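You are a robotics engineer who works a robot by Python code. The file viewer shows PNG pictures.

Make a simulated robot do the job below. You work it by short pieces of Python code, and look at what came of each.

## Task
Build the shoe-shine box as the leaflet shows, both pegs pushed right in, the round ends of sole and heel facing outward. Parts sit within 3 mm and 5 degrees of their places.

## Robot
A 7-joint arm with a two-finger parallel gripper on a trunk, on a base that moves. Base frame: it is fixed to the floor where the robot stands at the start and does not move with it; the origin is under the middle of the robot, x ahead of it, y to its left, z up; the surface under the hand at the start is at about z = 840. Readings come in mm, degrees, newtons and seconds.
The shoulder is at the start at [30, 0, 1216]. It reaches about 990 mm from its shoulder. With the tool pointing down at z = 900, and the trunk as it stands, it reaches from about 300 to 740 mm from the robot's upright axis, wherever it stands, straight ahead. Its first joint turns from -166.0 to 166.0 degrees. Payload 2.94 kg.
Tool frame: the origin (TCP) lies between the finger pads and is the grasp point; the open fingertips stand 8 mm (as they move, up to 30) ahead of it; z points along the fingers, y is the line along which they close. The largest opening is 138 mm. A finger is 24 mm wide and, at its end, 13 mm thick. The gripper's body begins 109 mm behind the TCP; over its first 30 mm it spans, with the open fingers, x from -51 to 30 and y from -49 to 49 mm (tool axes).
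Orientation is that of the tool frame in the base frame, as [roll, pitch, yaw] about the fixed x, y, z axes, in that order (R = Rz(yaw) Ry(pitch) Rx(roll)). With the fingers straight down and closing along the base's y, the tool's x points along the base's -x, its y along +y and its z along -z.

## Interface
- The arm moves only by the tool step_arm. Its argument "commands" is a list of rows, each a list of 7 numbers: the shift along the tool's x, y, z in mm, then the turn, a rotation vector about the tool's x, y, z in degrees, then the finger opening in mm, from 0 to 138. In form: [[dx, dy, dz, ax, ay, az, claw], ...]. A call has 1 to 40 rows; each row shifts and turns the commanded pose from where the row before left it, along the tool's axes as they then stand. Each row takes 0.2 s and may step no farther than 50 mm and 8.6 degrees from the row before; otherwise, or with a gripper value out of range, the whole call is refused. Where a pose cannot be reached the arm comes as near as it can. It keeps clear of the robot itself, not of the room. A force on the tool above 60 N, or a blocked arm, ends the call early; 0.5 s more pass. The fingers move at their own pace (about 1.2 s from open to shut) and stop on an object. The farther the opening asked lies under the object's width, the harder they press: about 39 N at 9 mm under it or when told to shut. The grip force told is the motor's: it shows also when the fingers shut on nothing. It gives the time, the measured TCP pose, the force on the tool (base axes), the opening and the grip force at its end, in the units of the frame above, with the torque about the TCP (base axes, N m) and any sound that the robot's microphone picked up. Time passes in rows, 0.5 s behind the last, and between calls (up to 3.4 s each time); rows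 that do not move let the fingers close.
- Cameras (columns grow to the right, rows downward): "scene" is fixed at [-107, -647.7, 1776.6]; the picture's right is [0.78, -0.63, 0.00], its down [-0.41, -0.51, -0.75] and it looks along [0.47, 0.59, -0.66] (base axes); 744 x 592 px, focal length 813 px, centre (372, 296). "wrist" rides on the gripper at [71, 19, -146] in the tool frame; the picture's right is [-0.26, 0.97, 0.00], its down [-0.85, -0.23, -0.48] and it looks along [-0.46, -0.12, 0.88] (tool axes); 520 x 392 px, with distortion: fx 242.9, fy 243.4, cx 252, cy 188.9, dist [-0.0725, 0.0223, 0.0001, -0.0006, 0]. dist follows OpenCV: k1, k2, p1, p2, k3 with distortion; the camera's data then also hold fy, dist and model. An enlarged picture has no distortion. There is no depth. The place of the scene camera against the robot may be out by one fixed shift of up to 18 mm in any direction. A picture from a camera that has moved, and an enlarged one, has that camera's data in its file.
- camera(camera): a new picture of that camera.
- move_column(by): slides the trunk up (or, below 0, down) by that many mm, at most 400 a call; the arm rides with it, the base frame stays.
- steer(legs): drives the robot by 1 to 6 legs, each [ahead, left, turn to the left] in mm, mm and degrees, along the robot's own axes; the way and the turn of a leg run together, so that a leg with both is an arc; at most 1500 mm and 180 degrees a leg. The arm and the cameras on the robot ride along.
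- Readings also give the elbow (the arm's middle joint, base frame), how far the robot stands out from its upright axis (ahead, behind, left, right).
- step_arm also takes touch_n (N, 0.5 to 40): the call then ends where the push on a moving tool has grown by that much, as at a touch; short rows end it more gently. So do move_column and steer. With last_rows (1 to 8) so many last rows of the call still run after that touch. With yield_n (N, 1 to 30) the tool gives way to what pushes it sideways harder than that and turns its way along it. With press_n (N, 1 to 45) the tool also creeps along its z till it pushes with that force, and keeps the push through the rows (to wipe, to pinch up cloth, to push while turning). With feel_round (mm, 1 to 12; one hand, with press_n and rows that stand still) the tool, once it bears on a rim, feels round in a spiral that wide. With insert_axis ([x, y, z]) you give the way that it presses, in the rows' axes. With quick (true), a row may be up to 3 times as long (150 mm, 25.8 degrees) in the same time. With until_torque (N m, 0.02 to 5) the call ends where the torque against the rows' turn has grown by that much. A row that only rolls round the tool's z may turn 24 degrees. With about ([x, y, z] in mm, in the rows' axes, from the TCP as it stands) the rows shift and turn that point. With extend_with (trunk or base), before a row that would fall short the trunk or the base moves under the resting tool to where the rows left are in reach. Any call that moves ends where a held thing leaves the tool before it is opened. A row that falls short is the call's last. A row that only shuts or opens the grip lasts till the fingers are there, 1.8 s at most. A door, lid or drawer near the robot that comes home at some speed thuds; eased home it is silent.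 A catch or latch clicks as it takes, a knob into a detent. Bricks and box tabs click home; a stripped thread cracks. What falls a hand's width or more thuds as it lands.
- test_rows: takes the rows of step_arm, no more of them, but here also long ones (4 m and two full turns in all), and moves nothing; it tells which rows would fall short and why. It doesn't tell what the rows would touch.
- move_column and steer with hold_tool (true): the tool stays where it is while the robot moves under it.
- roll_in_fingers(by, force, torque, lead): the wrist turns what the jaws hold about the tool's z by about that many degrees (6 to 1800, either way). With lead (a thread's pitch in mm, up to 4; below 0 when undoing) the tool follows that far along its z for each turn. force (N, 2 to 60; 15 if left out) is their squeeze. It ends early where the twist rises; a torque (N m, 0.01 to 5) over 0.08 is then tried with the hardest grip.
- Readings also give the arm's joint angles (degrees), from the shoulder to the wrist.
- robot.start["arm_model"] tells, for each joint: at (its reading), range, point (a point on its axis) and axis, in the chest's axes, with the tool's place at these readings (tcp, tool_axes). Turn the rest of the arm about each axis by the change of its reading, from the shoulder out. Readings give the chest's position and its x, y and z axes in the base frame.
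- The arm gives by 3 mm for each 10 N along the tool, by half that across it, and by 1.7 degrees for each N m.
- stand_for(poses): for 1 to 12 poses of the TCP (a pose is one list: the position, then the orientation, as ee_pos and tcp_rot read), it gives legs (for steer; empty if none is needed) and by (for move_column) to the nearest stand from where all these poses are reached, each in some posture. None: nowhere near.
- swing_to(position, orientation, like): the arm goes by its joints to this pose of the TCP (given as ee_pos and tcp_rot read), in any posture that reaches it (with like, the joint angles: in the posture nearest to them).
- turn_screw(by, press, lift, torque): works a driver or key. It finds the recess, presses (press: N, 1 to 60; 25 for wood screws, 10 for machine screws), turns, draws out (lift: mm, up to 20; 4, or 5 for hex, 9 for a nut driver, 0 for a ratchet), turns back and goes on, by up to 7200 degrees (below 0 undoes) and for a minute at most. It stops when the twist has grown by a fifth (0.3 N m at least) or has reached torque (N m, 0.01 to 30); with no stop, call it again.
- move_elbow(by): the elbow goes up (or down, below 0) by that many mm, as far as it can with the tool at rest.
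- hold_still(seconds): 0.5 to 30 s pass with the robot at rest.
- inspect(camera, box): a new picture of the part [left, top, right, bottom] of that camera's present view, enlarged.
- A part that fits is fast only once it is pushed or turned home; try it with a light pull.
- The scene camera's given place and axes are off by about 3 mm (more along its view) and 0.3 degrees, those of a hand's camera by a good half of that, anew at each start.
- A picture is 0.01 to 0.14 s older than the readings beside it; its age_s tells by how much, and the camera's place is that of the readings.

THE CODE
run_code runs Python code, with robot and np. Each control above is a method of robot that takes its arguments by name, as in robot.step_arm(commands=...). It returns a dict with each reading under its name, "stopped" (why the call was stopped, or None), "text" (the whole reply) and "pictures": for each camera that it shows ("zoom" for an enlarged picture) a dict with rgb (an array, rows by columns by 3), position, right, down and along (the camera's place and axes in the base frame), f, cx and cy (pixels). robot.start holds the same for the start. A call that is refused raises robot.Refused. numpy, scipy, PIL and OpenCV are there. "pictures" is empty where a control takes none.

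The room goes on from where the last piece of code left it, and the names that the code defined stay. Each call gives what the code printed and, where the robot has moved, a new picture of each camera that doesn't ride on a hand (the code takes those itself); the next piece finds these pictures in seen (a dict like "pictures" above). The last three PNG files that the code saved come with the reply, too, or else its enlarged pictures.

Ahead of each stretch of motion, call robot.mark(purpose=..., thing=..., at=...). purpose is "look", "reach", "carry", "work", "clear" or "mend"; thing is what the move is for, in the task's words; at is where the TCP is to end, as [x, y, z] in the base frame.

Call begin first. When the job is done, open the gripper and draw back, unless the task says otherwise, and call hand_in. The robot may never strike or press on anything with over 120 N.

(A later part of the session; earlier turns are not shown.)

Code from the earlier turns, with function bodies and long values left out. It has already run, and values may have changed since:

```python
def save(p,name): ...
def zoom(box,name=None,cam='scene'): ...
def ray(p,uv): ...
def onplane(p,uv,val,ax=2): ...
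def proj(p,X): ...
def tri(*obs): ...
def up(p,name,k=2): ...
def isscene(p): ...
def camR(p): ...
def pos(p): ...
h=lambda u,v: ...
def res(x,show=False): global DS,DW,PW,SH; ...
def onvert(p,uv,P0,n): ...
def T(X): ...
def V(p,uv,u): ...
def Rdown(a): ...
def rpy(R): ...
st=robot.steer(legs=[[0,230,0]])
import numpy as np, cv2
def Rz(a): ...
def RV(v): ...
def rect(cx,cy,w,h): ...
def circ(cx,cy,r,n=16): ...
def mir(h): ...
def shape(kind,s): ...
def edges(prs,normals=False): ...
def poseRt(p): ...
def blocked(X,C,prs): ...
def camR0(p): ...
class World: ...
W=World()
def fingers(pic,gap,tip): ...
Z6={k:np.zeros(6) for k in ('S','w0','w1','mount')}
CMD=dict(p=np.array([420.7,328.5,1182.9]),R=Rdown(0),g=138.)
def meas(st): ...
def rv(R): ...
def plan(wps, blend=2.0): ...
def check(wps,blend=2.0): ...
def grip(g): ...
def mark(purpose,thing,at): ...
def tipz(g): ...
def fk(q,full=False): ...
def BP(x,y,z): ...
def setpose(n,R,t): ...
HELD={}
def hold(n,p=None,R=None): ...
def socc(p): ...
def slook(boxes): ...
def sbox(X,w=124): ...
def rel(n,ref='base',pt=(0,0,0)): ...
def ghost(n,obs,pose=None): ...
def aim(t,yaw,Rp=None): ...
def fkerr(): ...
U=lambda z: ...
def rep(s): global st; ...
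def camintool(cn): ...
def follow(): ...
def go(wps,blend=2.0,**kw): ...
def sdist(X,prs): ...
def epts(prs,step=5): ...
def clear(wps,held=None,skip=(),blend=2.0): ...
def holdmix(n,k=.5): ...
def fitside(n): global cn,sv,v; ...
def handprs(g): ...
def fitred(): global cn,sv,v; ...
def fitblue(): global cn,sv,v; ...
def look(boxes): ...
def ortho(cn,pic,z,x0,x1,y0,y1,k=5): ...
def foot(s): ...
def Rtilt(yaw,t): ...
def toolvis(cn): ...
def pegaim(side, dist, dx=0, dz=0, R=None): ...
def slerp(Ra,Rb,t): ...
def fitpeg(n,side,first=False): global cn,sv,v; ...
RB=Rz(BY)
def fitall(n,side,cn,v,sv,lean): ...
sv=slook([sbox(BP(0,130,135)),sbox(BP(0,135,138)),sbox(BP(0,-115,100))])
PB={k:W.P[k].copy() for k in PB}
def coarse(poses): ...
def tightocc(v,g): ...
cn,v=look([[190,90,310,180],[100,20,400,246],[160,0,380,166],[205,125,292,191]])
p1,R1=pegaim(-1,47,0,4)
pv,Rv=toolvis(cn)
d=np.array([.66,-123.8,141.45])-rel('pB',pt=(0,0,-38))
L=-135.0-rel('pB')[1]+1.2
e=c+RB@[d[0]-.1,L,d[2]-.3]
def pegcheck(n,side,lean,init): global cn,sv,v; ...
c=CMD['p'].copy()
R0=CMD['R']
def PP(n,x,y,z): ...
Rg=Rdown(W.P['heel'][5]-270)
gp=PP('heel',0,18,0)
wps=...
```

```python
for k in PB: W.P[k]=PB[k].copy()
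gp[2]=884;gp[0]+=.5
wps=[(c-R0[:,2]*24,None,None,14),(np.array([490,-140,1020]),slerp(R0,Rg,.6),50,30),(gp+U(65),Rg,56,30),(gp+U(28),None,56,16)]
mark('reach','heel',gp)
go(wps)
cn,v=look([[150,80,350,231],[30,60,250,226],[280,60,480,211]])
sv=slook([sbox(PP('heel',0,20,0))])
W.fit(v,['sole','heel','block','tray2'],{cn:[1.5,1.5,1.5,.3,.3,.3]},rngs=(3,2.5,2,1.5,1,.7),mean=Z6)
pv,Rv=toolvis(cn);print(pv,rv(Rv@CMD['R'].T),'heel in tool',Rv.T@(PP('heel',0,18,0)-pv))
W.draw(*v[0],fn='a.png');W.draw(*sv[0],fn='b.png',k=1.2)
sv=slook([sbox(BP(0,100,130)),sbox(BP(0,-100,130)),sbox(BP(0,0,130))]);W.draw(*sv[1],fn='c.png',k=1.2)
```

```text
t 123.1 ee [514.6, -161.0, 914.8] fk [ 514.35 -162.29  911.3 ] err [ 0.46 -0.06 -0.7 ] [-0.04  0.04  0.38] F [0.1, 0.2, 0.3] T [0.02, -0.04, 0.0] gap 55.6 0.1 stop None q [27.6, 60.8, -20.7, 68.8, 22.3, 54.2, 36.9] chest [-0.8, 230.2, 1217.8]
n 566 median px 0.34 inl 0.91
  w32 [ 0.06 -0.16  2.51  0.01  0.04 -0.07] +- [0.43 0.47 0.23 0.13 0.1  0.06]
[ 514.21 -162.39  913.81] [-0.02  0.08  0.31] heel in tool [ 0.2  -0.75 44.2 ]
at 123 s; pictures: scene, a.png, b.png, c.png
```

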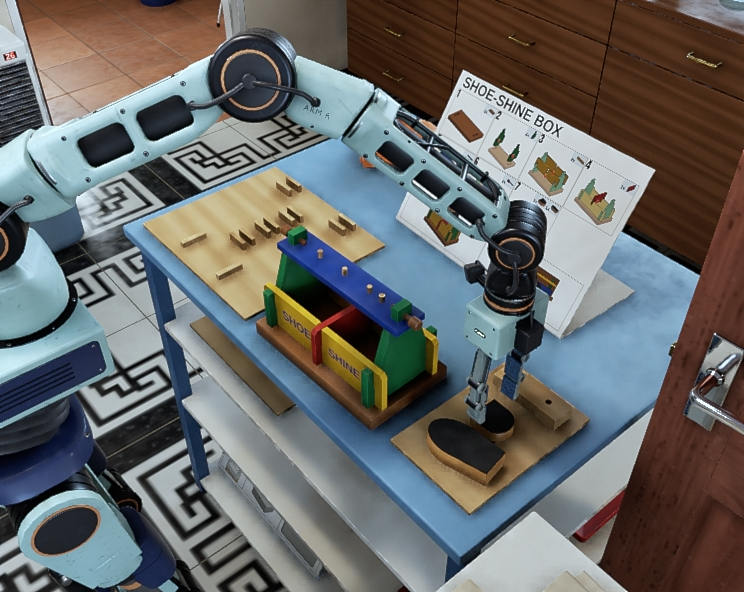

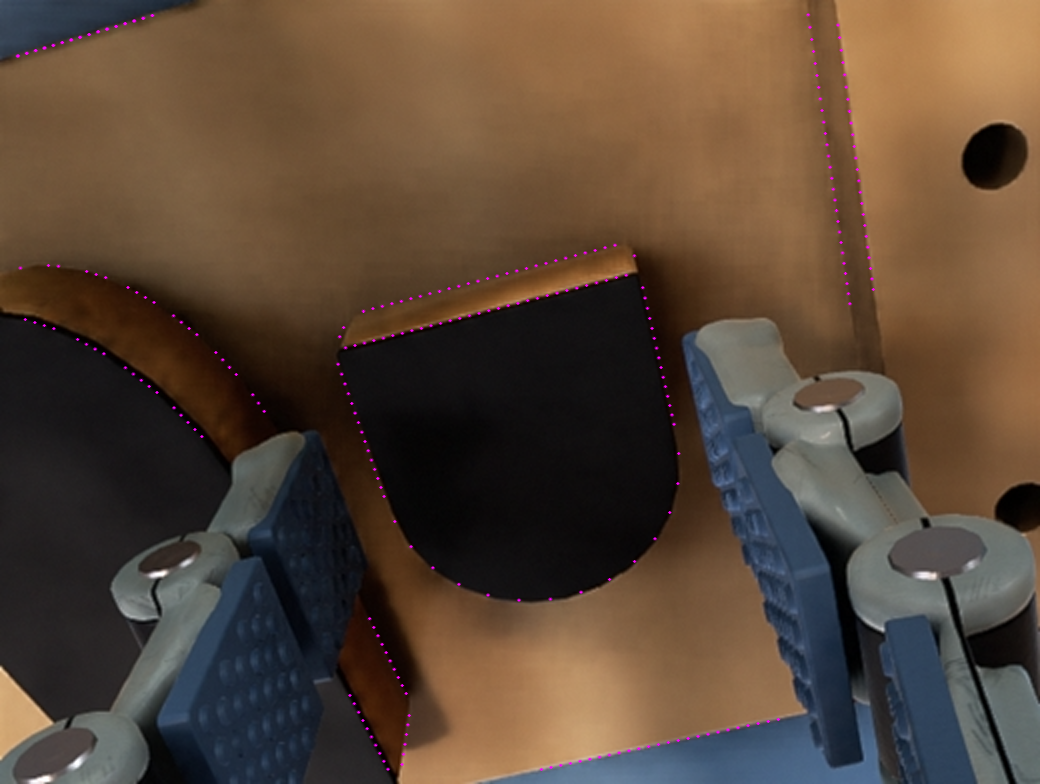

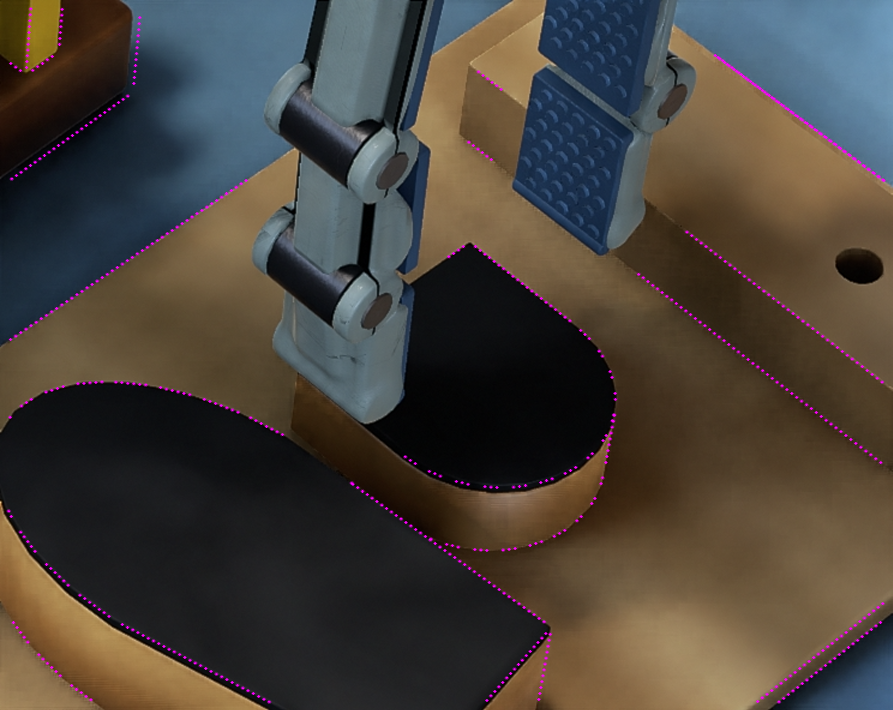

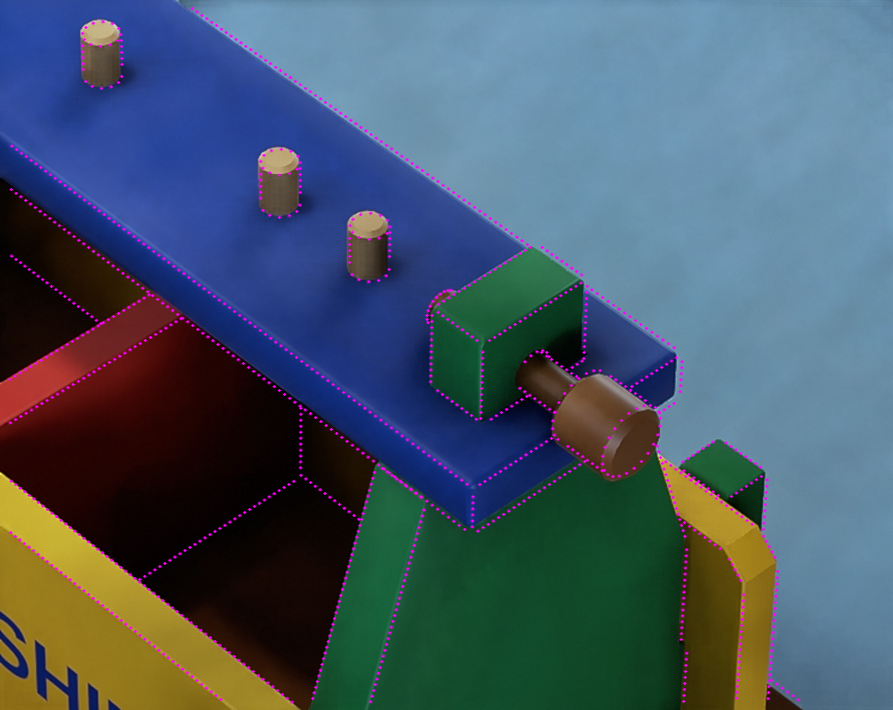

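```python
_fk=fk
def fk(q,full=False):
    o=_fk(q,full);return (o[0]+[.3,0,st['chest position'][2]-.55-1214.7],)+o[1:]
gp=CMD['p']+[-.3,0,-30]
mark('reach','heel',gp)
go([(gp,None,56,5)],blend=.5,touch_n=4)
assert not st['stopped']
grip(39)
assert 46<st['finger_gap']<53
cn,v=look([[150,90,350,241],[30,60,250,226],[280,60,480,211]]);tightocc(v,50)
sv=slook([sbox(PP('heel',0,20,0))])
W.fit(v+sv,['sole','heel','block','tray2'],{cn:[1,1,1,.2,.2,.2],'heel':[1,1,.2,.2,.2,1],'sole':[.5,.5,0,0,0,.5]},rngs=(2,1.5,1,.7),mean=Z6)
W.draw(*v[0],fn='a.png')
hold('heel',*toolvis(cn));print(HELD['t'])
sv=slook([sbox(BP(0,100,130)),sbox(BP(0,-100,130)),sbox(BP(0,-110,30)),sbox(BP(-50,110,30))])
W.fit(sv,['base','g1','g2','y1','y2','red','blue'],{'blue':[1,1,.05,.02,.05,.2],'g1':[.3,.3,0,.1,.2,.1],'g2':[.3,.3,0,.1,.2,.1],'y1':[.3,.5,0,0,0,.1],'y2':[.3,.5,0,0,0,.1],'red':[.3,.5,0,0,0,.2],'base':[.3,.3,0,0,0,.1]},rngs=(1.5,1,.7))
p1,R1=aim(PP('blue',0,-35.9,20.2),W.P['blue'][5]+180)
wps=[(gp+U(36),None,None,12),(gp+[-8,22,135],None,None,32),(p1+[22,-72,42],R1,None,32),(p1+[0,-4,40],None,None,26),(p1+U(16),None,None,10)]
clear(wps,'heel',skip=('tray2',))
```

```text
t 124.9 ee [514.0, -164.1, 882.8] fk [ 514.93 -164.26  884.28] err [ 1.35 -2.03  2.28] [-0.13 -0.07  0.26] F [0.0, -0.2, 0.5] T [0.0, 0.02, 0.02] gap 55.6 0.0 stop None q [28.2, 63.9, -20.0, 67.8, 22.9, 51.9, 36.7] chest [-0.8, 230.3, 1217.8]
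t 125.7 ee [513.9, -164.0, 882.8] fk [ 514.2  -163.89  883.8 ] err [ 0.62 -1.67  1.8 ] [-0.07  0.01  0.23] F [-0.15, 0.05, 0.25] T [-0.03, -0.01, 0.0] gap 50.1 37.8 stop None q [28.2, 63.9, -20.0, 67.9, 22.9, 51.9, 36.7] chest [-0.8, 230.3, 1217.8]
n 809 median px 0.25 inl 0.95
  w33 [-0.17  0.39 -0.45  0.06  0.01  0.08] +- [0.32 0.35 0.18 0.12 0.08 0.06]
  heel [ 513.72 -144.23  869.71    0.11    0.02  181.58] +- [0.21 0.12 0.16 0.18 0.2  0.44]
  sole [ 452.89 -230.98  878.14    0.      0.     11.41] +- [0.16 0.14 0.   0.   0.   0.15]
[19.17  0.11 13.57]
n 2287 median px 0.2 inl 0.92
  blue [ 444.75   82.94 1004.24    0.02    0.      3.56] +- [0.05 0.08 0.05 0.02 0.05 0.03]
  g1 [451.5  -31.65 867.66  -0.07  -0.34 -86.43] +- [0.1  0.11 0.   0.07 0.06 0.06]
  g2 [437.39 196.99 867.83  -0.02  -0.09 -86.34] +- [0.13 0.2  0.   0.07 0.09 0.09]
  y1 [392.8   79.83 868.38   0.02   0.     3.6 ] +- [0.03 0.09 0.   0.   0.   0.02]
  y2 [496.39  86.32 868.25   0.02  -0.1    3.63] +- [0.16 0.13 0.   0.   0.   0.07]
  red [444.7   83.4  868.28  -0.08   0.14 -86.14] +- [0.15 0.11 0.   0.   0.   0.15]
  base [443.87  82.57 867.39   0.     0.     3.53] +- [0.28 0.12 0.   0.   0.   0.1 ]
18 rows every row is in reach | -1sole 1sole 2sole 6sole 6sole 6sole 6sole 8sole 14sole 25sole 36sole 49sole 63sole 66pB 62pB 54pB 46pB 34pB 22pB 10pB 6pB 13pB 14g1 18g1 22g1 22g1 22g1 21g1 21g1 19g1 20g1 18g1 17blue 14blue 12blue 11blue 11blue
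at 126 s; pictures: scene, a.png
```

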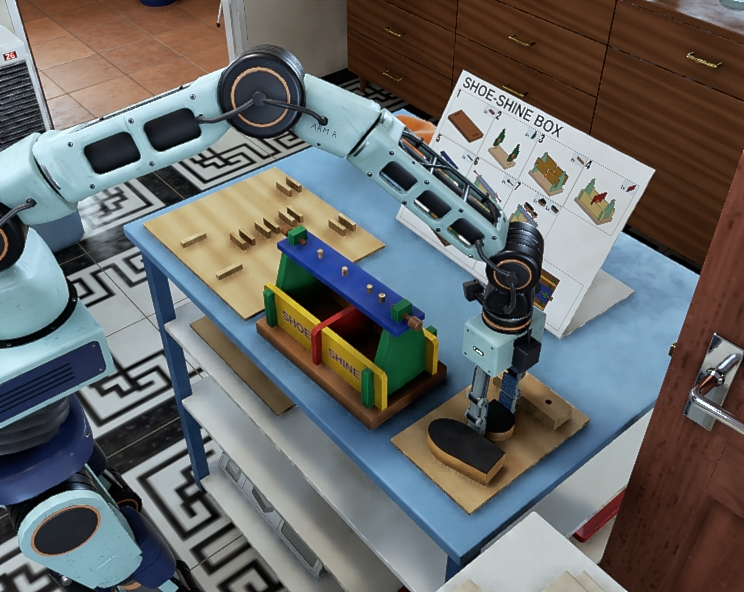

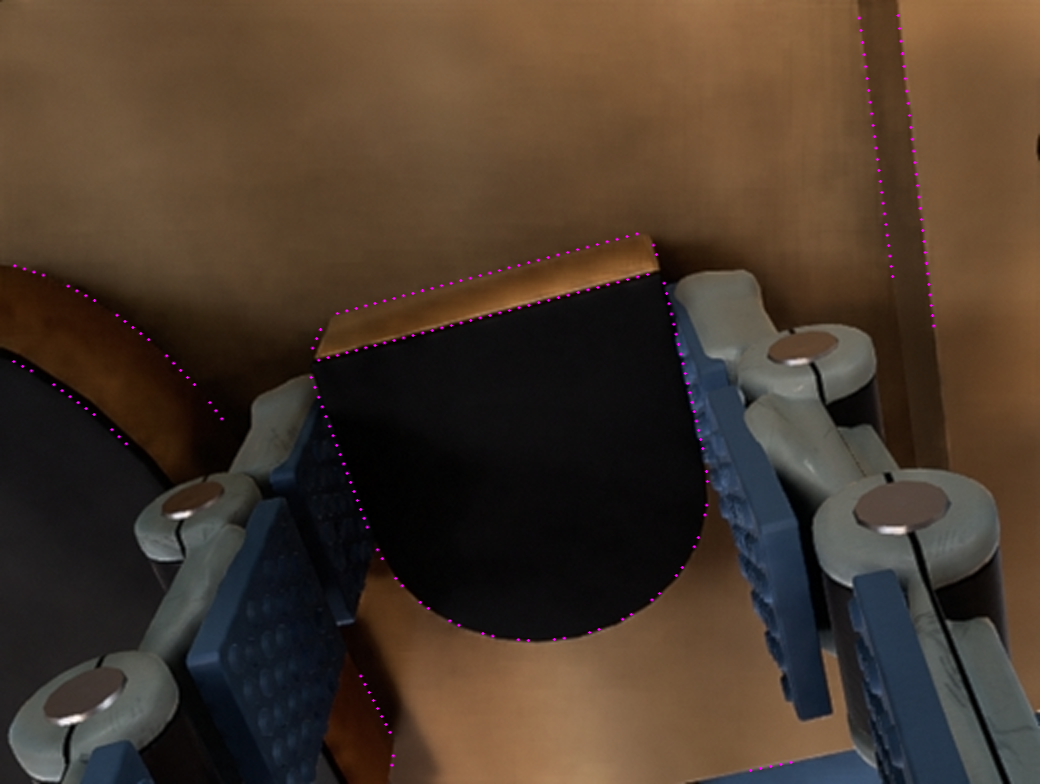

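```python
wps=[(gp+U(36),None,None,12),(gp+[-6,12,145],None,None,32),(p1+[34,-112,44],R1,None,32),(p1+[0,-4,40],None,None,28),(p1+U(15),None,None,10)]
clear(wps,'heel',skip=('tray2',))
mark('carry','heel',p1)
go(wps);follow();HV=dict(HELD)
def fitfoot(n,shapefree=False):
    global cn,v,sv
    cn,v=look([[150,90,350,241],[100,0,400,226],[170,170,370,320],[160,0,360,150]]);tightocc(v,st['finger_gap'])
    L=W.P['_'+n][3]
    sv=slook([sbox(PP(n,0,L/2,-15)),sbox(PP(n,0,L/2+5,-12)),sbox(BP(0,100 if n=='heel' else -100,130))])
    box=['base','g1','g2','y1','y2','red','blue']
    W.fit(v,box,{cn:[1.5,1.5,1.5,.3,.3,.3]},rngs=(3,2,1),quiet=True)
    pv,Rv=toolvis(cn);setpose(n,Rv@HV['R'],pv+Rv@HV['t']);print('by hand',rel(n,'blue'),rel(n,'blue',(0,L,0)))
    fr={cn:[1.5,1.5,1.5,.3,.3,.3],n:[1,1,1,.5,.5,1],'blue':[.2,.3,0,0,0,.05]}
    if shapefree: fr['_'+n]=.5
    W.fit(v+sv,box+[n],fr,rngs=(1.5,1,.7),mean=Z6)
    H_=W.P['_'+n][4]
    print('flat end',rel(n,'blue',(0,0,-H_)),'round end',rel(n,'blue',(0,L,-H_)))
    W.draw(*v[0],fn='a.png');W.draw(*sv[0],fn='b.png',k=1.4)
fitfoot('heel',True)
```

```text
18 rows every row is in reach | -1sole 1sole 2sole 6sole 6sole 6sole 6sole 10sole 17sole 30sole 42sole 56sole 71sole 73pB 70pB 63pB 56pB 45pB 34pB 26pB 25pB 27pB 27g1 24g1 24g1 23g1 23g1 22g1 21g1 19g1 20g1 18g1 16blue 13blue 11blue 11blue 10pB
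t 129.6 ee [448.5, 27.8, 1055.6] fk [ 448.94   28.07 1053.56] err [0.9  0.13 0.59] [ 0.03 -0.04  0.34] F [0.3, 0.7, 0.0] T [0.0, 0.0, 0.02] gap 50.1 37.7 stop None q [6.4, 26.2, -24.1, 106.9, 13.8, 49.8, 48.9] chest [-0.7, 230.3, 1217.8]
by hand [  0.19 -36.89  35.02] [  0.5  -90.91  35.06]
n 2889 median px 0.24 inl 0.95
  w34 [-0.52 -1.08 -0.76 -0.03 -0.01 -0.01] +- [0.15 0.41 0.15 0.09 0.03 0.03]
  heel [ 447.44   46.22 1039.96    0.22    0.43 -175.8 ] +- [0.15 0.15 0.23 0.37 0.38 0.29]
  blue [ 444.76   82.97 1004.24    0.02    0.      3.56] +- [0.03 0.07 0.   0.   0.   0.02]
  _heel [24.92 25.05 29.33 54.32 19.25] +- [0.17 0.15 0.42 0.25 0.33]
flat end [  0.55 -36.91  16.49] round end [  1.16 -90.92  16.72]
at 130 s; pictures: scene, a.png, b.png
```

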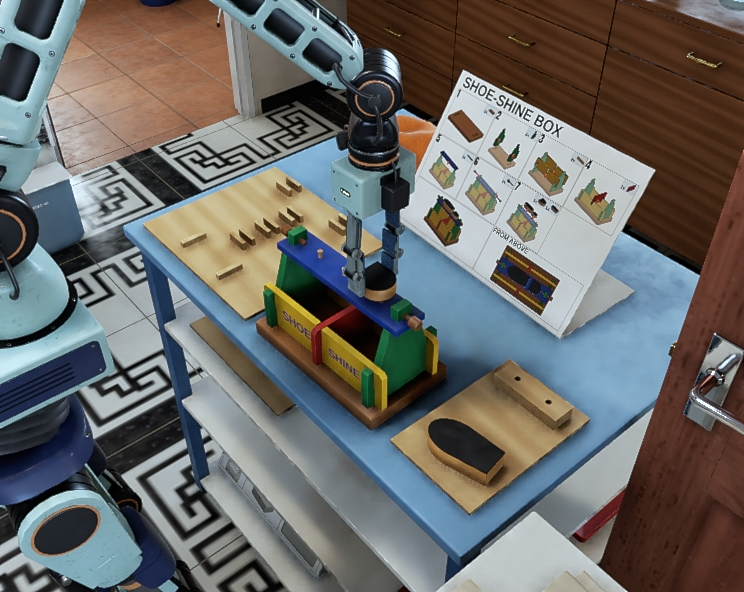

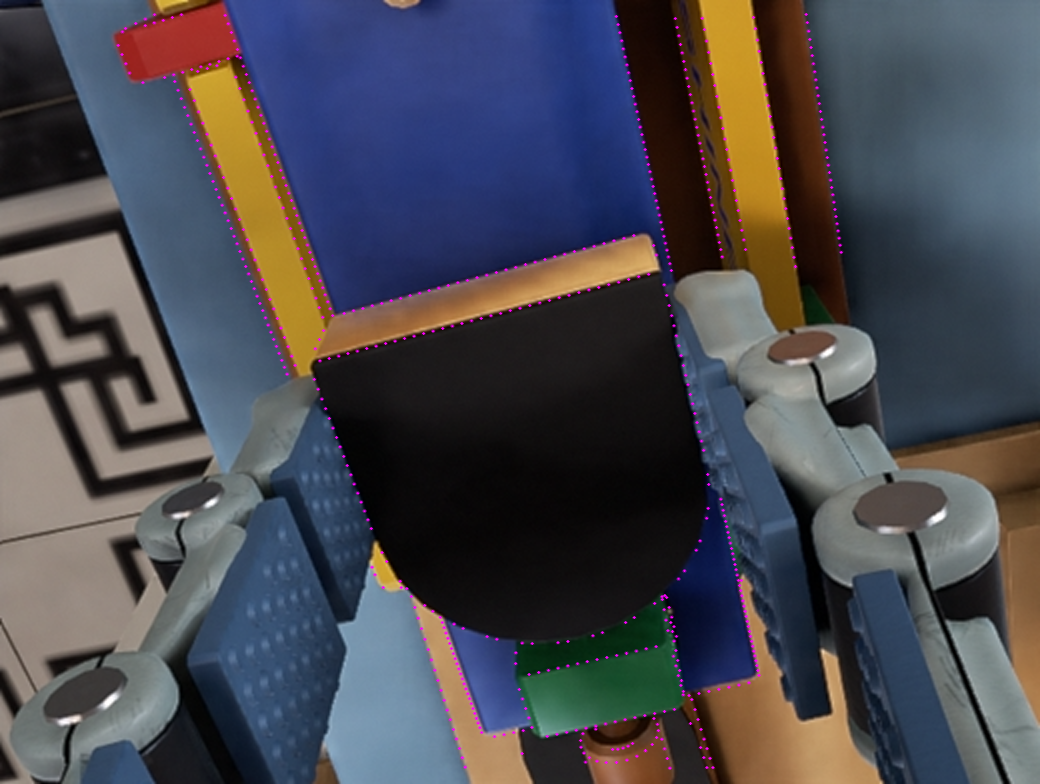

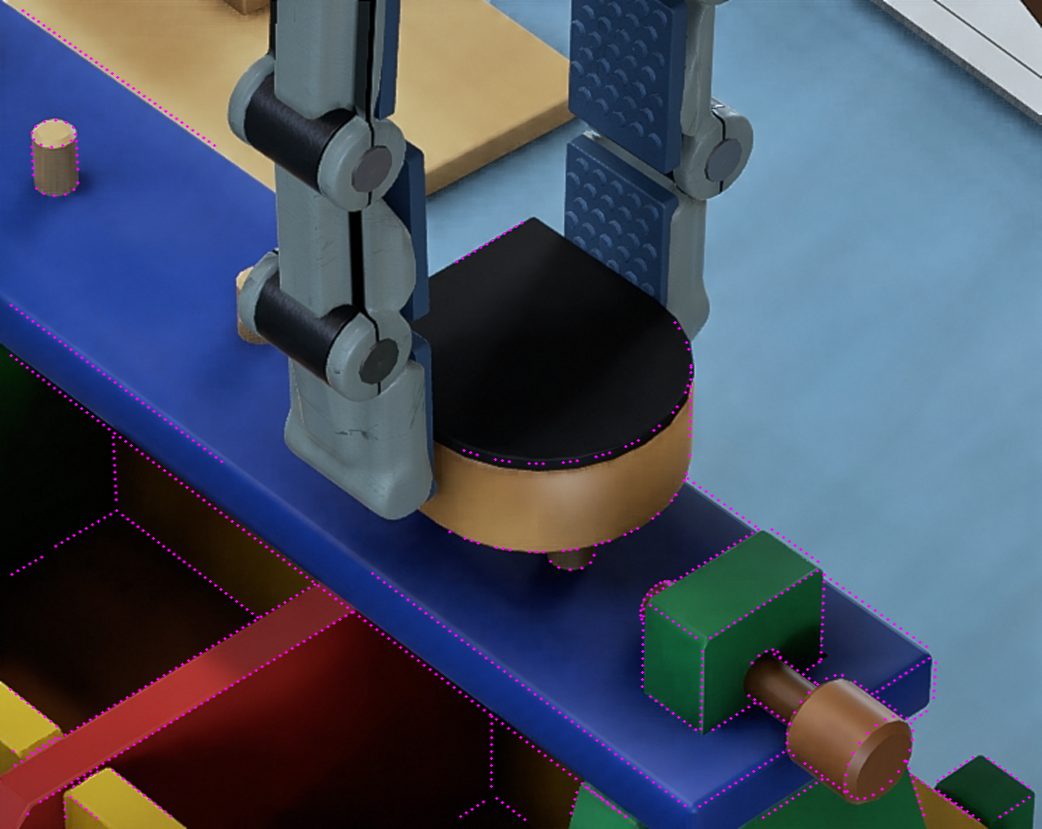

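```python
hold('heel',*toolvis(cn));HV=dict(HELD)
holdmix('heel',.3)
HH=W.P['_heel'][4]
p1,R1=aim(PP('blue',0,-35.85,HH),W.P['blue'][5]+180.1)
mark('carry','heel',p1)
go([(p1+U(13.2),R1,None,2)],blend=.4,touch_n=5)
fitfoot('heel')
a=rel('heel','blue',(0,26,-HH));d=np.array([0,-61.85,0])-a;print(d)
assert abs(d[:2]).max()<1.6
hold('heel');p1,R1=aim(PP('blue',0,-35.85,HH),W.P['blue'][5]+180.1)
z0=a[2]
go([(p1+U(z0-.8),R1,None,1.3),(p1+U(9),None,None,1.8),(p1-U(1.5),None,None,3)],blend=.3,touch_n=7)
fitfoot('heel')
```

```text
t 130.6 ee [448.6, 28.0, 1050.4] fk [ 448.24   27.59 1050.71] err [ 0.47 -1.29  0.92] [ 0.1  -0.13  0.23] F [-0.5, -0.7, 0.3] T [0.02, 0.02, 0.0] gap 50.1 37.7 stop None q [6.6, 26.7, -24.1, 106.7, 14.1, 50.0, 49.1] chest [-0.8, 230.3, 1217.8]
by hand [ -0.2 -36.5  32.7] [ -0.08 -90.81  32.6 ]
n 2852 median px 0.22 inl 0.94
  w35 [-0.64 -0.53 -0.96  0.04 -0.02  0.03] +- [0.15 0.37 0.15 0.09 0.03 0.03]
  heel [ 446.68   46.36 1036.56   -0.29    0.37 -176.44] +- [0.14 0.11 0.21 0.32 0.34 0.27]
  blue [ 444.74   82.97 1004.24    0.02    0.      3.56] +- [0.03 0.07 0.   0.   0.   0.02]
flat end [ -0.22 -36.55  13.09] round end [ -0.22 -90.87  12.83]
[  0.22   0.7  -12.96]
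t 132.4 ee [448.8, 29.4, 1038.7] fk [ 448.38   29.06 1038.12] err [ 0.2  -0.72  2.83] [-0.06 -0.39  0.12] F [0.8, 1.1, 4.7] T [0.01, -0.1, 0.02] gap 50.1 37.6 stop None q [6.4, 27.8, -23.8, 107.5, 14.3, 48.0, 49.3] chest [-1.1, 230.4, 1217.9]
by hand [  0.19 -34.95  20.41] [  0.31 -89.26  20.73]
n 2901 median px 0.3 inl 0.92
  w36 [-0.4  -0.59 -0.48  0.1  -0.01  0.03] +- [0.14 0.34 0.14 0.09 0.03 0.03]
  heel [ 446.99   47.83 1024.13    0.23    0.29 -176.41] +- [0.14 0.11 0.21 0.32 0.35 0.27]
  blue [ 444.78   82.87 1004.24    0.02    0.      3.56] +- [0.04 0.07 0.   0.   0.   0.02]
flat end [  0.13 -35.19   0.66] round end [  0.16 -89.5    0.9 ]
at 132 s; pictures: scene, a.png, b.png
```

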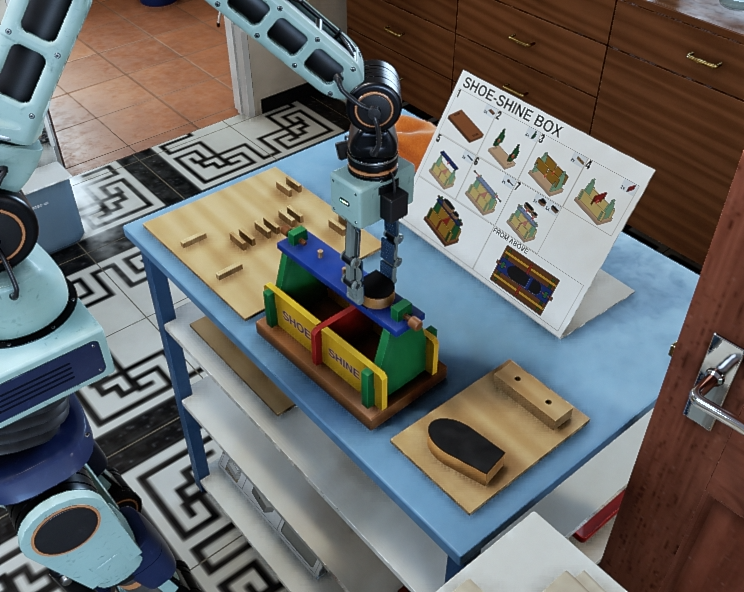

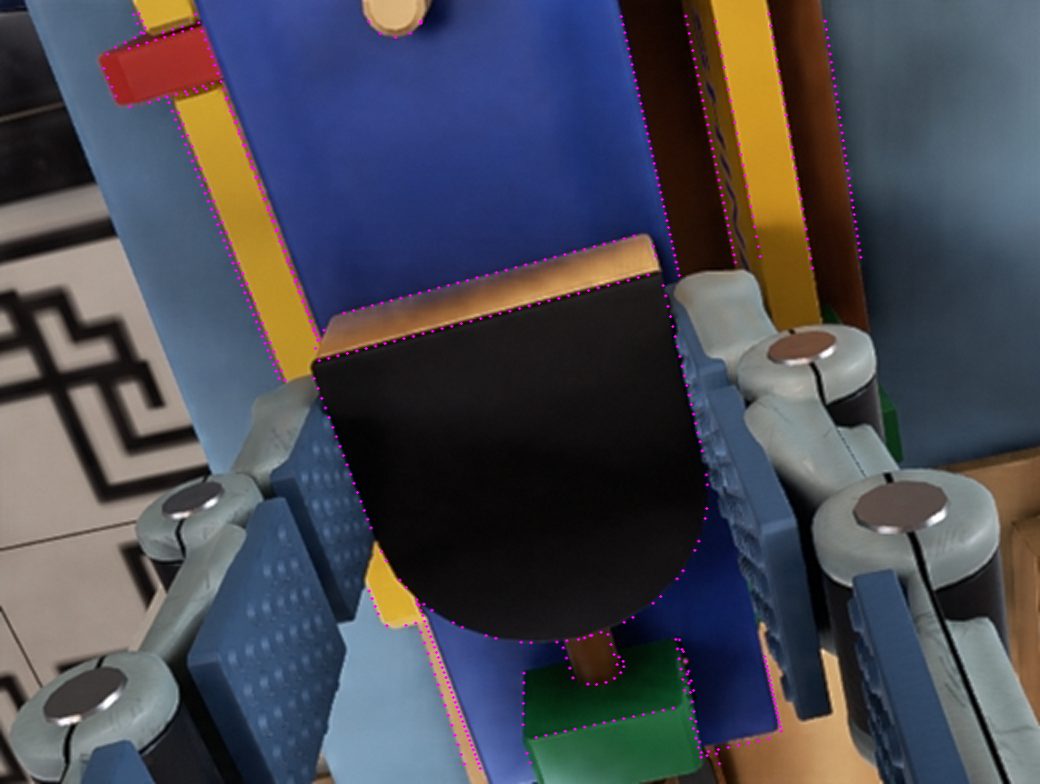

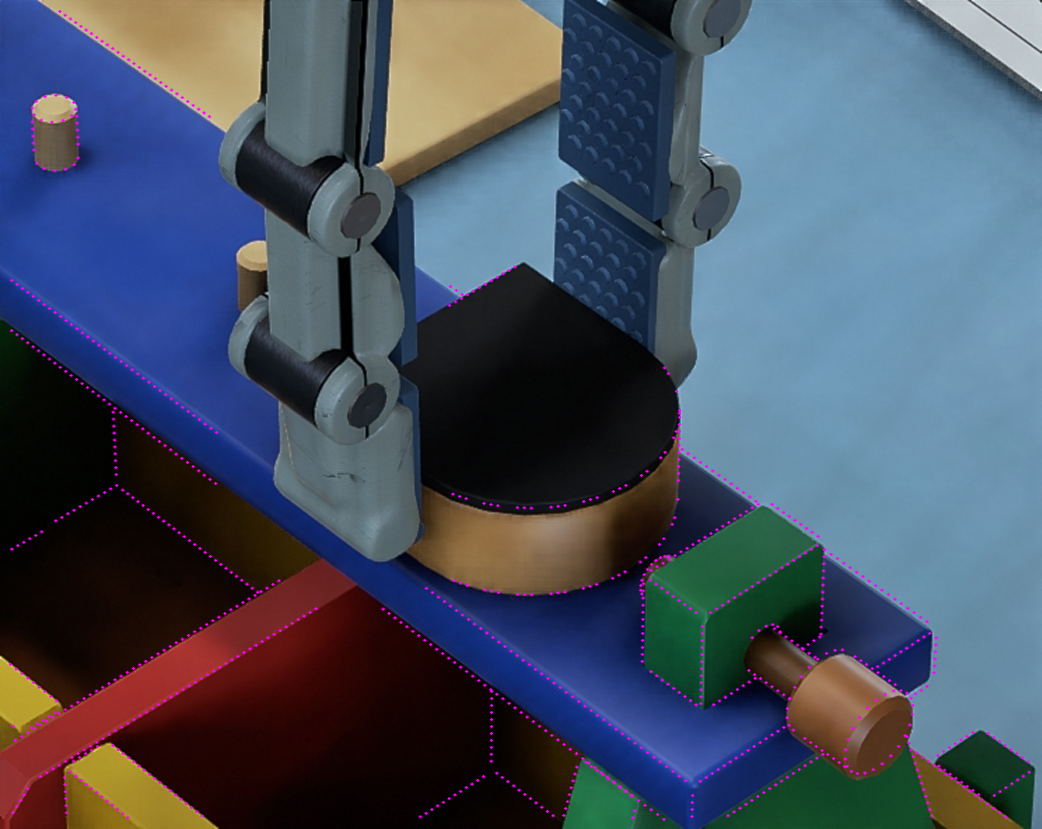

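```python
c=CMD['p'].copy();R0=CMD['R']
mark('clear','heel',c+U(36))
grip(64)
Rg=Rdown(W.P['sole'][5]-90);gp=PP('sole',0,61,0);gp[2]=885
wps=[(c+U(36),None,68,16),(np.array([445,-110,1066]),slerp(R0,Rg,.6),72,36),(gp+[0,-2,100],Rg,72,36),(gp+U(40),None,70,26),(gp,None,69,14)]
clear(wps,skip=('tray2',));clear(wps,skip=('tray2','sole'))
```

```text
t 133.6 ee [448.6, 29.5, 1038.7] fk [ 448.17   29.04 1038.59] err [-0.   -0.74  3.3 ] [-0.11 -0.57  0.08] F [-0.21, -0.07, -0.01] T [0.0, 0.03, -0.01] gap 64.0 0.1 stop None q [6.4, 27.6, -23.8, 107.7, 14.3, 47.8, 49.3] chest [-0.8, 230.3, 1217.8]
17 rows every row is in reach | 5blue 6blue 7heel 7heel 7heel 9heel 15heel 17heel 20heel 20heel 25g1 23g1 24g1 32g1 33pB 35pB 43pB 51pB 58pB 66pB 75pB 80pB 69sole 57sole 44sole 34sole 23sole 16sole 9sole 6sole 6sole 6sole 6sole 4pB 3pB
17 rows every row is in reach | 5blue 6blue 7heel 7heel 7heel 9heel 15heel 17heel 20heel 20heel 25g1 23g1 24g1 32g1 33pB 35pB 43pB 51pB 58pB 66pB 75pB 80pB 84pB 77g1 65g1 55pB 45pB 37pB 29pB 22pB 16pB 11pB 6pB 4pB 3pB
at 134 s; pictures: scene
```

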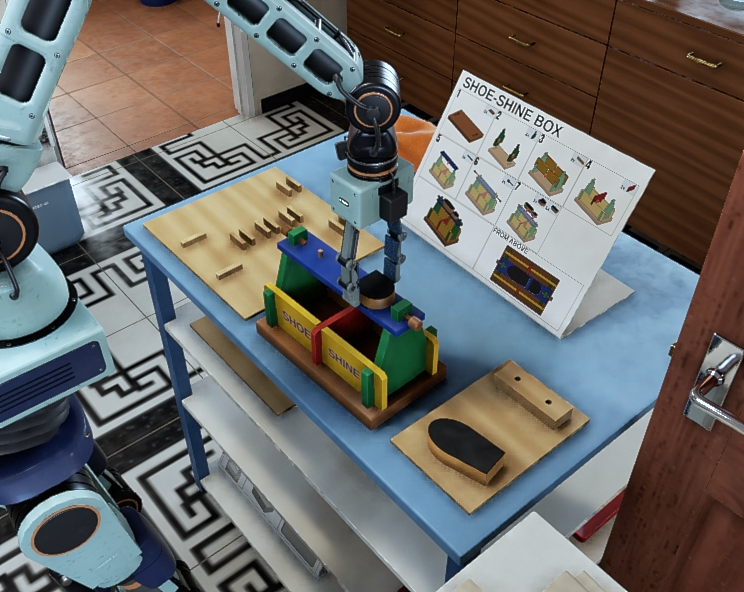

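```python
Rg=Rtilt(W.P['sole'][5]-90,-10);cp=PP('sole',0,62,0);cp[2]=867;gp=cp-Rg[:,2]*16.5;print(Rg[:,2],gp)
wps=[(c+U(36),None,68,16),(np.array([445,-110,1066]),slerp(R0,Rg,.6),72,36),(gp+[0,-2,100],Rg,72,36),(gp+U(40),None,70,26),(gp,None,69,14)]
clear(wps,skip=('tray2','sole'))
assert Rg[1,2]>0
mark('reach','sole',gp)
go(wps)
grip(46)
assert 53<st['finger_gap']<60
cn,v=look([[150,50,370,216],[30,60,250,226],[300,60,520,226],[170,150,370,300]]);tightocc(v,57)
sv=slook([sbox(PP('sole',0,55,-10))])
W.fit(v+sv,['sole','block','tray2'],{cn:[1,1,1,.2,.2,.2],'sole':[1.5,1.5,.2,.2,.2,2]},rngs=(3,2,1.5,1,.7),mean=Z6)
W.draw(*v[0],fn='a.png');W.draw(*sv[0],fn='b.png',k=1.2)
hold('sole',*toolvis(cn));print(HELD['t']);HV=dict(HELD)
p1,R1=aim(PP('blue',0,-21.8,28.4),W.P['blue'][5])
wps=[(gp+U(20),None,None,15),(gp+[2,4,172],None,None,34),(p1+[3,-235,46],None,None,34),(p1+[0,-6,42],R1,None,38),(p1+U(15),None,None,10)]
clear(wps,'sole',skip=('tray2',))
```

```text
[-0.03  0.17 -0.98] [ 441.19 -173.01  883.25]
17 rows every row is in reach | 5blue 7blue 7heel 7heel 7heel 9heel 15heel 17heel 20heel 21heel 24g1 24g1 24g1 31g1 33pB 34pB 42pB 49pB 59pB 67pB 77pB 83pB 90pB 93pB 84pB 74pB 64pB 57pB 50pB 45pB 40pB 36pB 33pB 32pB 31pB
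t 137.4 ee [440.9, -176.2, 885.0] fk [ 442.07 -175.14  884.8 ] err [ 0.88 -2.13  1.55] [0.19 0.09 0.04] F [1.2, 0.2, -0.2] T [0.02, 0.0, -0.01] gap 68.8 0.1 stop None q [37.7, 62.9, -16.6, 69.6, 23.4, 59.8, 18.1] chest [-0.7, 230.3, 1217.8]
t 138.1 ee [440.9, -176.3, 885.2] fk [ 441.   -175.65  884.9 ] err [-0.19 -2.64  1.65] [-0.15 -0.19  0.03] F [-0.39, 0.26, 0.31] T [0.0, -0.01, -0.01] gap 57.6 38.8 stop None q [37.7, 62.5, -16.6, 70.4, 23.5, 59.0, 17.8] chest [-0.8, 230.3, 1217.8]
n 837 median px 0.2 inl 0.95
  w37 [ 0.1   0.78 -0.17  0.06 -0.1   0.07] +- [0.35 0.34 0.14 0.1  0.09 0.04]
  sole [ 452.87 -231.03  878.22    0.01    0.02   11.22] +- [0.14 0.09 0.13 0.15 0.19 0.12]
[-57.72  -0.04  -3.5 ]
19 rows every row is in reach | 31pB 32pB 34pB 38pB 42pB 52pB 63pB 69y1 69y1 66pB 58pB 54pB 53pB 49pB 45pB 37pB 33pB 27pB 30pB 25g1 26g1 25heel 25heel 25heel 24heel 24heel 24heel 23heel 23heel 22heel 21heel 18heel 17heel 14heel 12heel 12heel 13heel 12pA 11pA
at 138 s; pictures: scene, a.png, b.png
```

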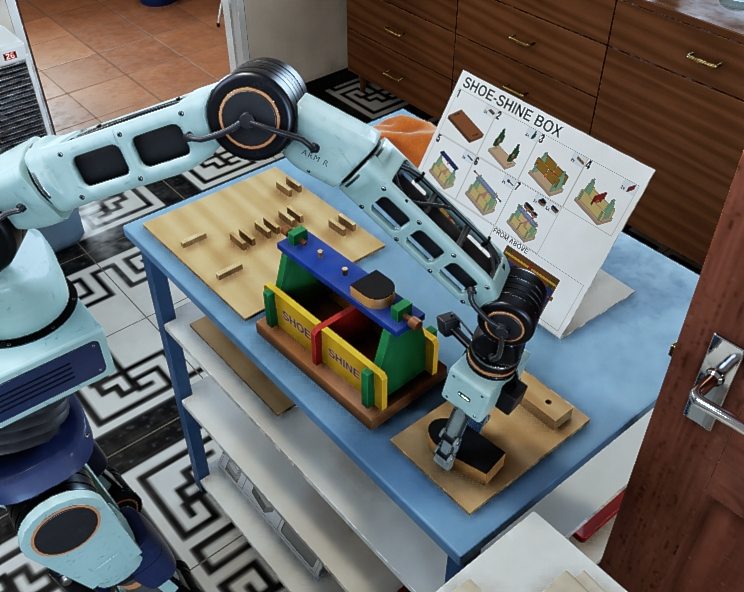

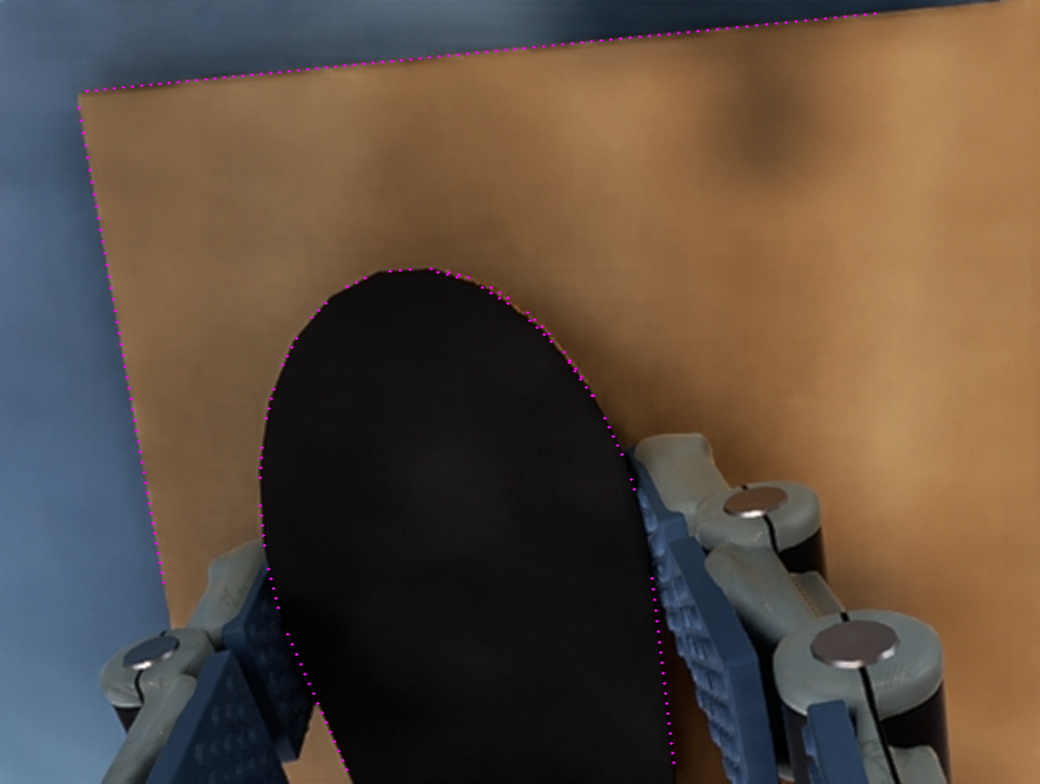

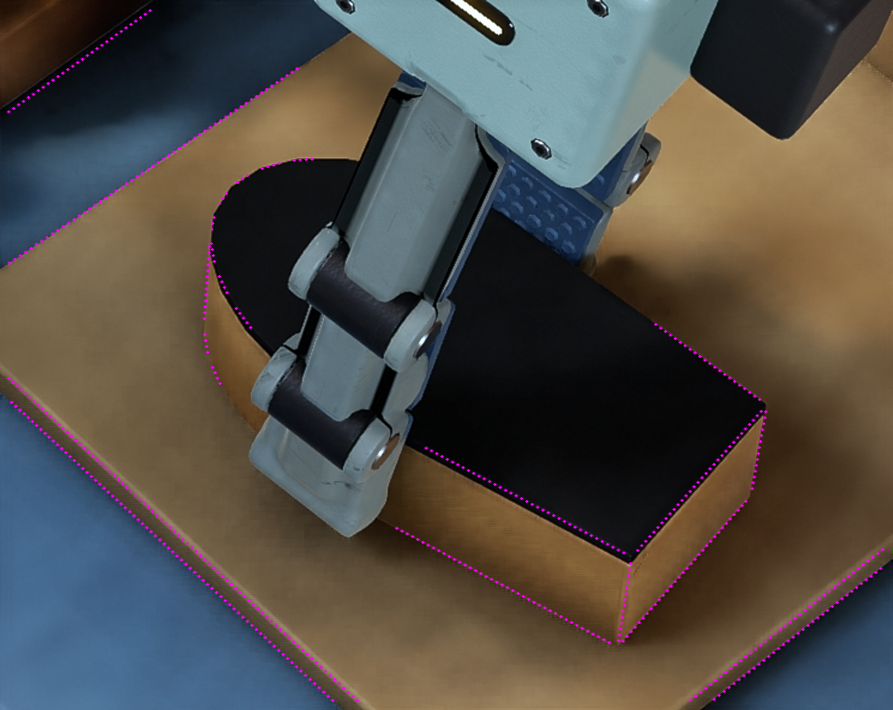

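```python
mark('carry','sole',p1)
go(wps);follow()
fitfoot('sole',True)
```

```text
t 142.4 ee [442.5, 116.2, 1057.0] fk [ 443.26  116.82 1056.85] err [ 0.97 -1.62  2.8 ] [ 0.02 -0.26  0.24] F [-0.8, 0.3, -1.9] T [0.04, 0.0, -0.01] gap 57.6 38.8 stop None q [7.0, 22.5, -16.9, 111.4, 19.5, 52.7, 50.3] chest [-0.7, 230.3, 1217.8]
by hand [  0.02 -23.69  44.78] [-0.59 85.82 44.59]
n 2673 median px 0.26 inl 0.94
  w38 [-0.96 -0.05 -1.65 -0.09  0.11  0.08] +- [0.18 0.32 0.2  0.07 0.04 0.03]
  sole [ 446.19   59.13 1049.07    0.02   -0.36    3.77] +- [0.12 0.14 0.18 0.17 0.22 0.1 ]
  blue [ 444.77   82.79 1004.24    0.02    0.      3.57] +- [0.04 0.09 0.   0.   0.   0.03]
  _sole [ 22.72  28.91  64.49 109.55  28.21] +- [0.08 0.1  0.39 0.19 0.17]
flat end [  0.12 -23.68  16.63] round end [-0.27 85.83 16.63]
at 142 s; pictures: scene, a.png, b.png
```

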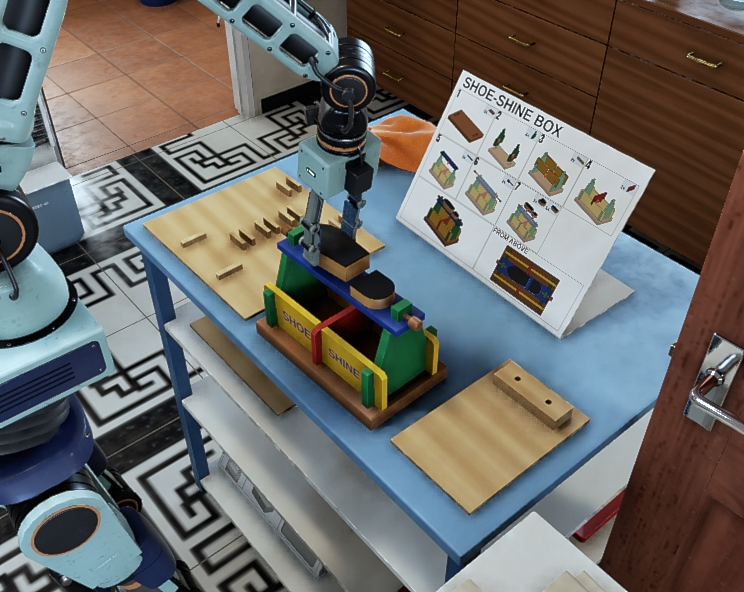

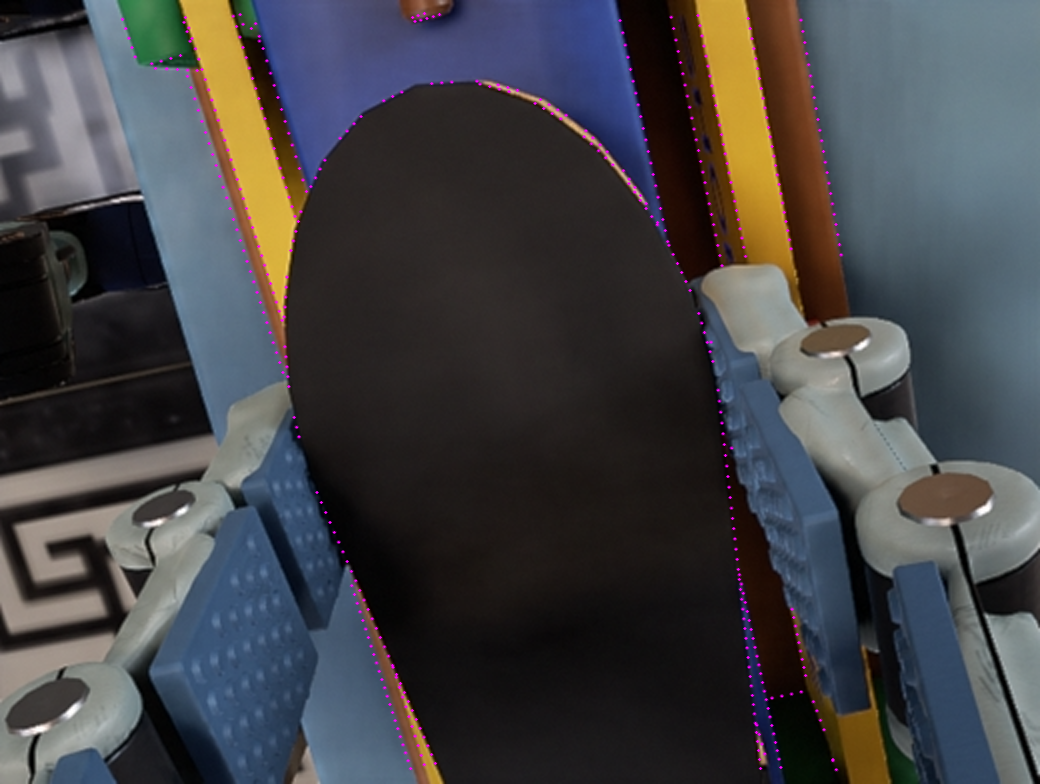

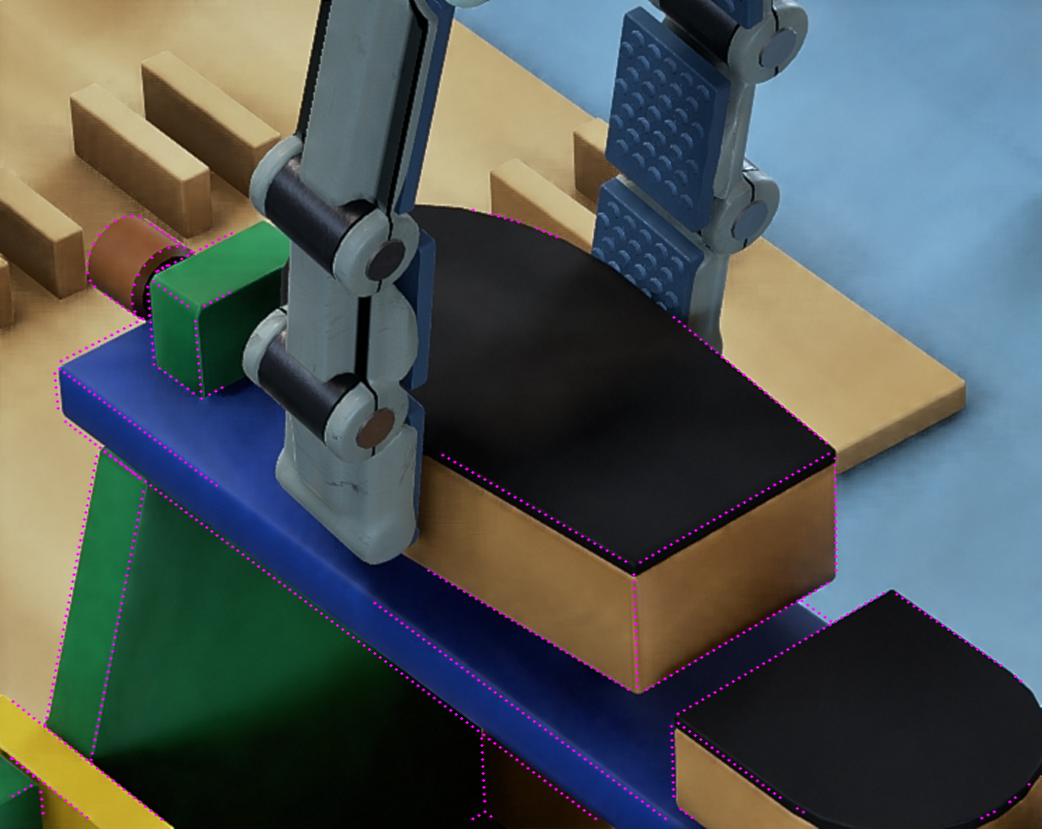

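```python
hold('sole',*toolvis(cn));HV=dict(HELD)
holdmix('sole',.15)
HH=W.P['_sole'][4]
p1,R1=aim(PP('blue',0,-21.9,HH),W.P['blue'][5]+.05)
mark('carry','sole',p1)
go([(p1+U(13.4),R1,None,2)],blend=.4,touch_n=5)
fitfoot('sole')
a=rel('sole','blue',(0,55,-HH));d=np.array([0,33.1,0])-a;print(d)
assert abs(d[:2]).max()<1.6
c=CMD['p'].copy()+RB@[.7*d[0],.7*d[1],0];z0=a[2]
go([(c-U(.8),None,None,1.3),(c-U(z0-9),None,None,1.8),(c-U(z0+1.5),None,None,3)],blend=.3,touch_n=7)
fitfoot('sole')
```

```text
t 143.3 ee [443.1, 118.3, 1052.8] fk [ 442.63  118.29 1052.57] err [ 0.06 -1.71  1.34] [-0.05  0.24 -0.05] F [0.5, 0.6, -0.9] T [0.02, -0.01, 0.0] gap 57.6 38.8 stop None q [6.6, 23.2, -17.0, 111.2, 19.3, 52.8, 51.2] chest [-0.9, 230.2, 1217.8]
by hand [ -0.57 -22.18  41.09] [ 0.05 87.37 41.  ]
n 2625 median px 0.3 inl 0.94
  w39 [-0.22 -0.46 -1.   -0.    0.08 -0.04] +- [0.18 0.29 0.19 0.07 0.04 0.03]
  sole [ 445.8    60.36 1045.56   -0.01    0.27    3.3 ] +- [0.11 0.11 0.14 0.15 0.22 0.1 ]
  blue [ 444.81   82.73 1004.24    0.02    0.      3.56] +- [0.04 0.09 0.   0.   0.   0.03]
flat end [ -0.53 -22.39  13.12] round end [-0.04 87.16 13.05]
[  0.28   0.49 -13.09]
t 145.1 ee [443.2, 118.0, 1041.1] fk [ 443.46  117.78 1039.21] err [ 0.7  -2.58  2.58] [ 0.05 -0.12 -0.13] F [0.1, 1.7, 4.2] T [0.0, -0.12, 0.0] gap 57.6 38.6 stop None q [7.2, 24.5, -16.5, 111.9, 20.4, 50.7, 50.0] chest [-1.1, 230.5, 1217.9]
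by hand [  0.07 -21.8   28.47] [ 0.65 87.75 28.32]
n 2638 median px 0.32 inl 0.93
  w40 [-0.75  1.11 -0.49 -0.18  0.02  0.07] +- [0.17 0.28 0.17 0.07 0.04 0.03]
  sole [ 446.33   60.99 1032.74   -0.04   -0.04    3.31] +- [0.11 0.11 0.14 0.16 0.23 0.1 ]
  blue [ 444.83   82.75 1004.24    0.02    0.      3.56] +- [0.05 0.09 0.   0.   0.   0.03]
flat end [  0.17 -21.83   0.3 ] round end [ 0.65 87.72  0.18]
at 145 s; pictures: scene, a.png, b.png
```

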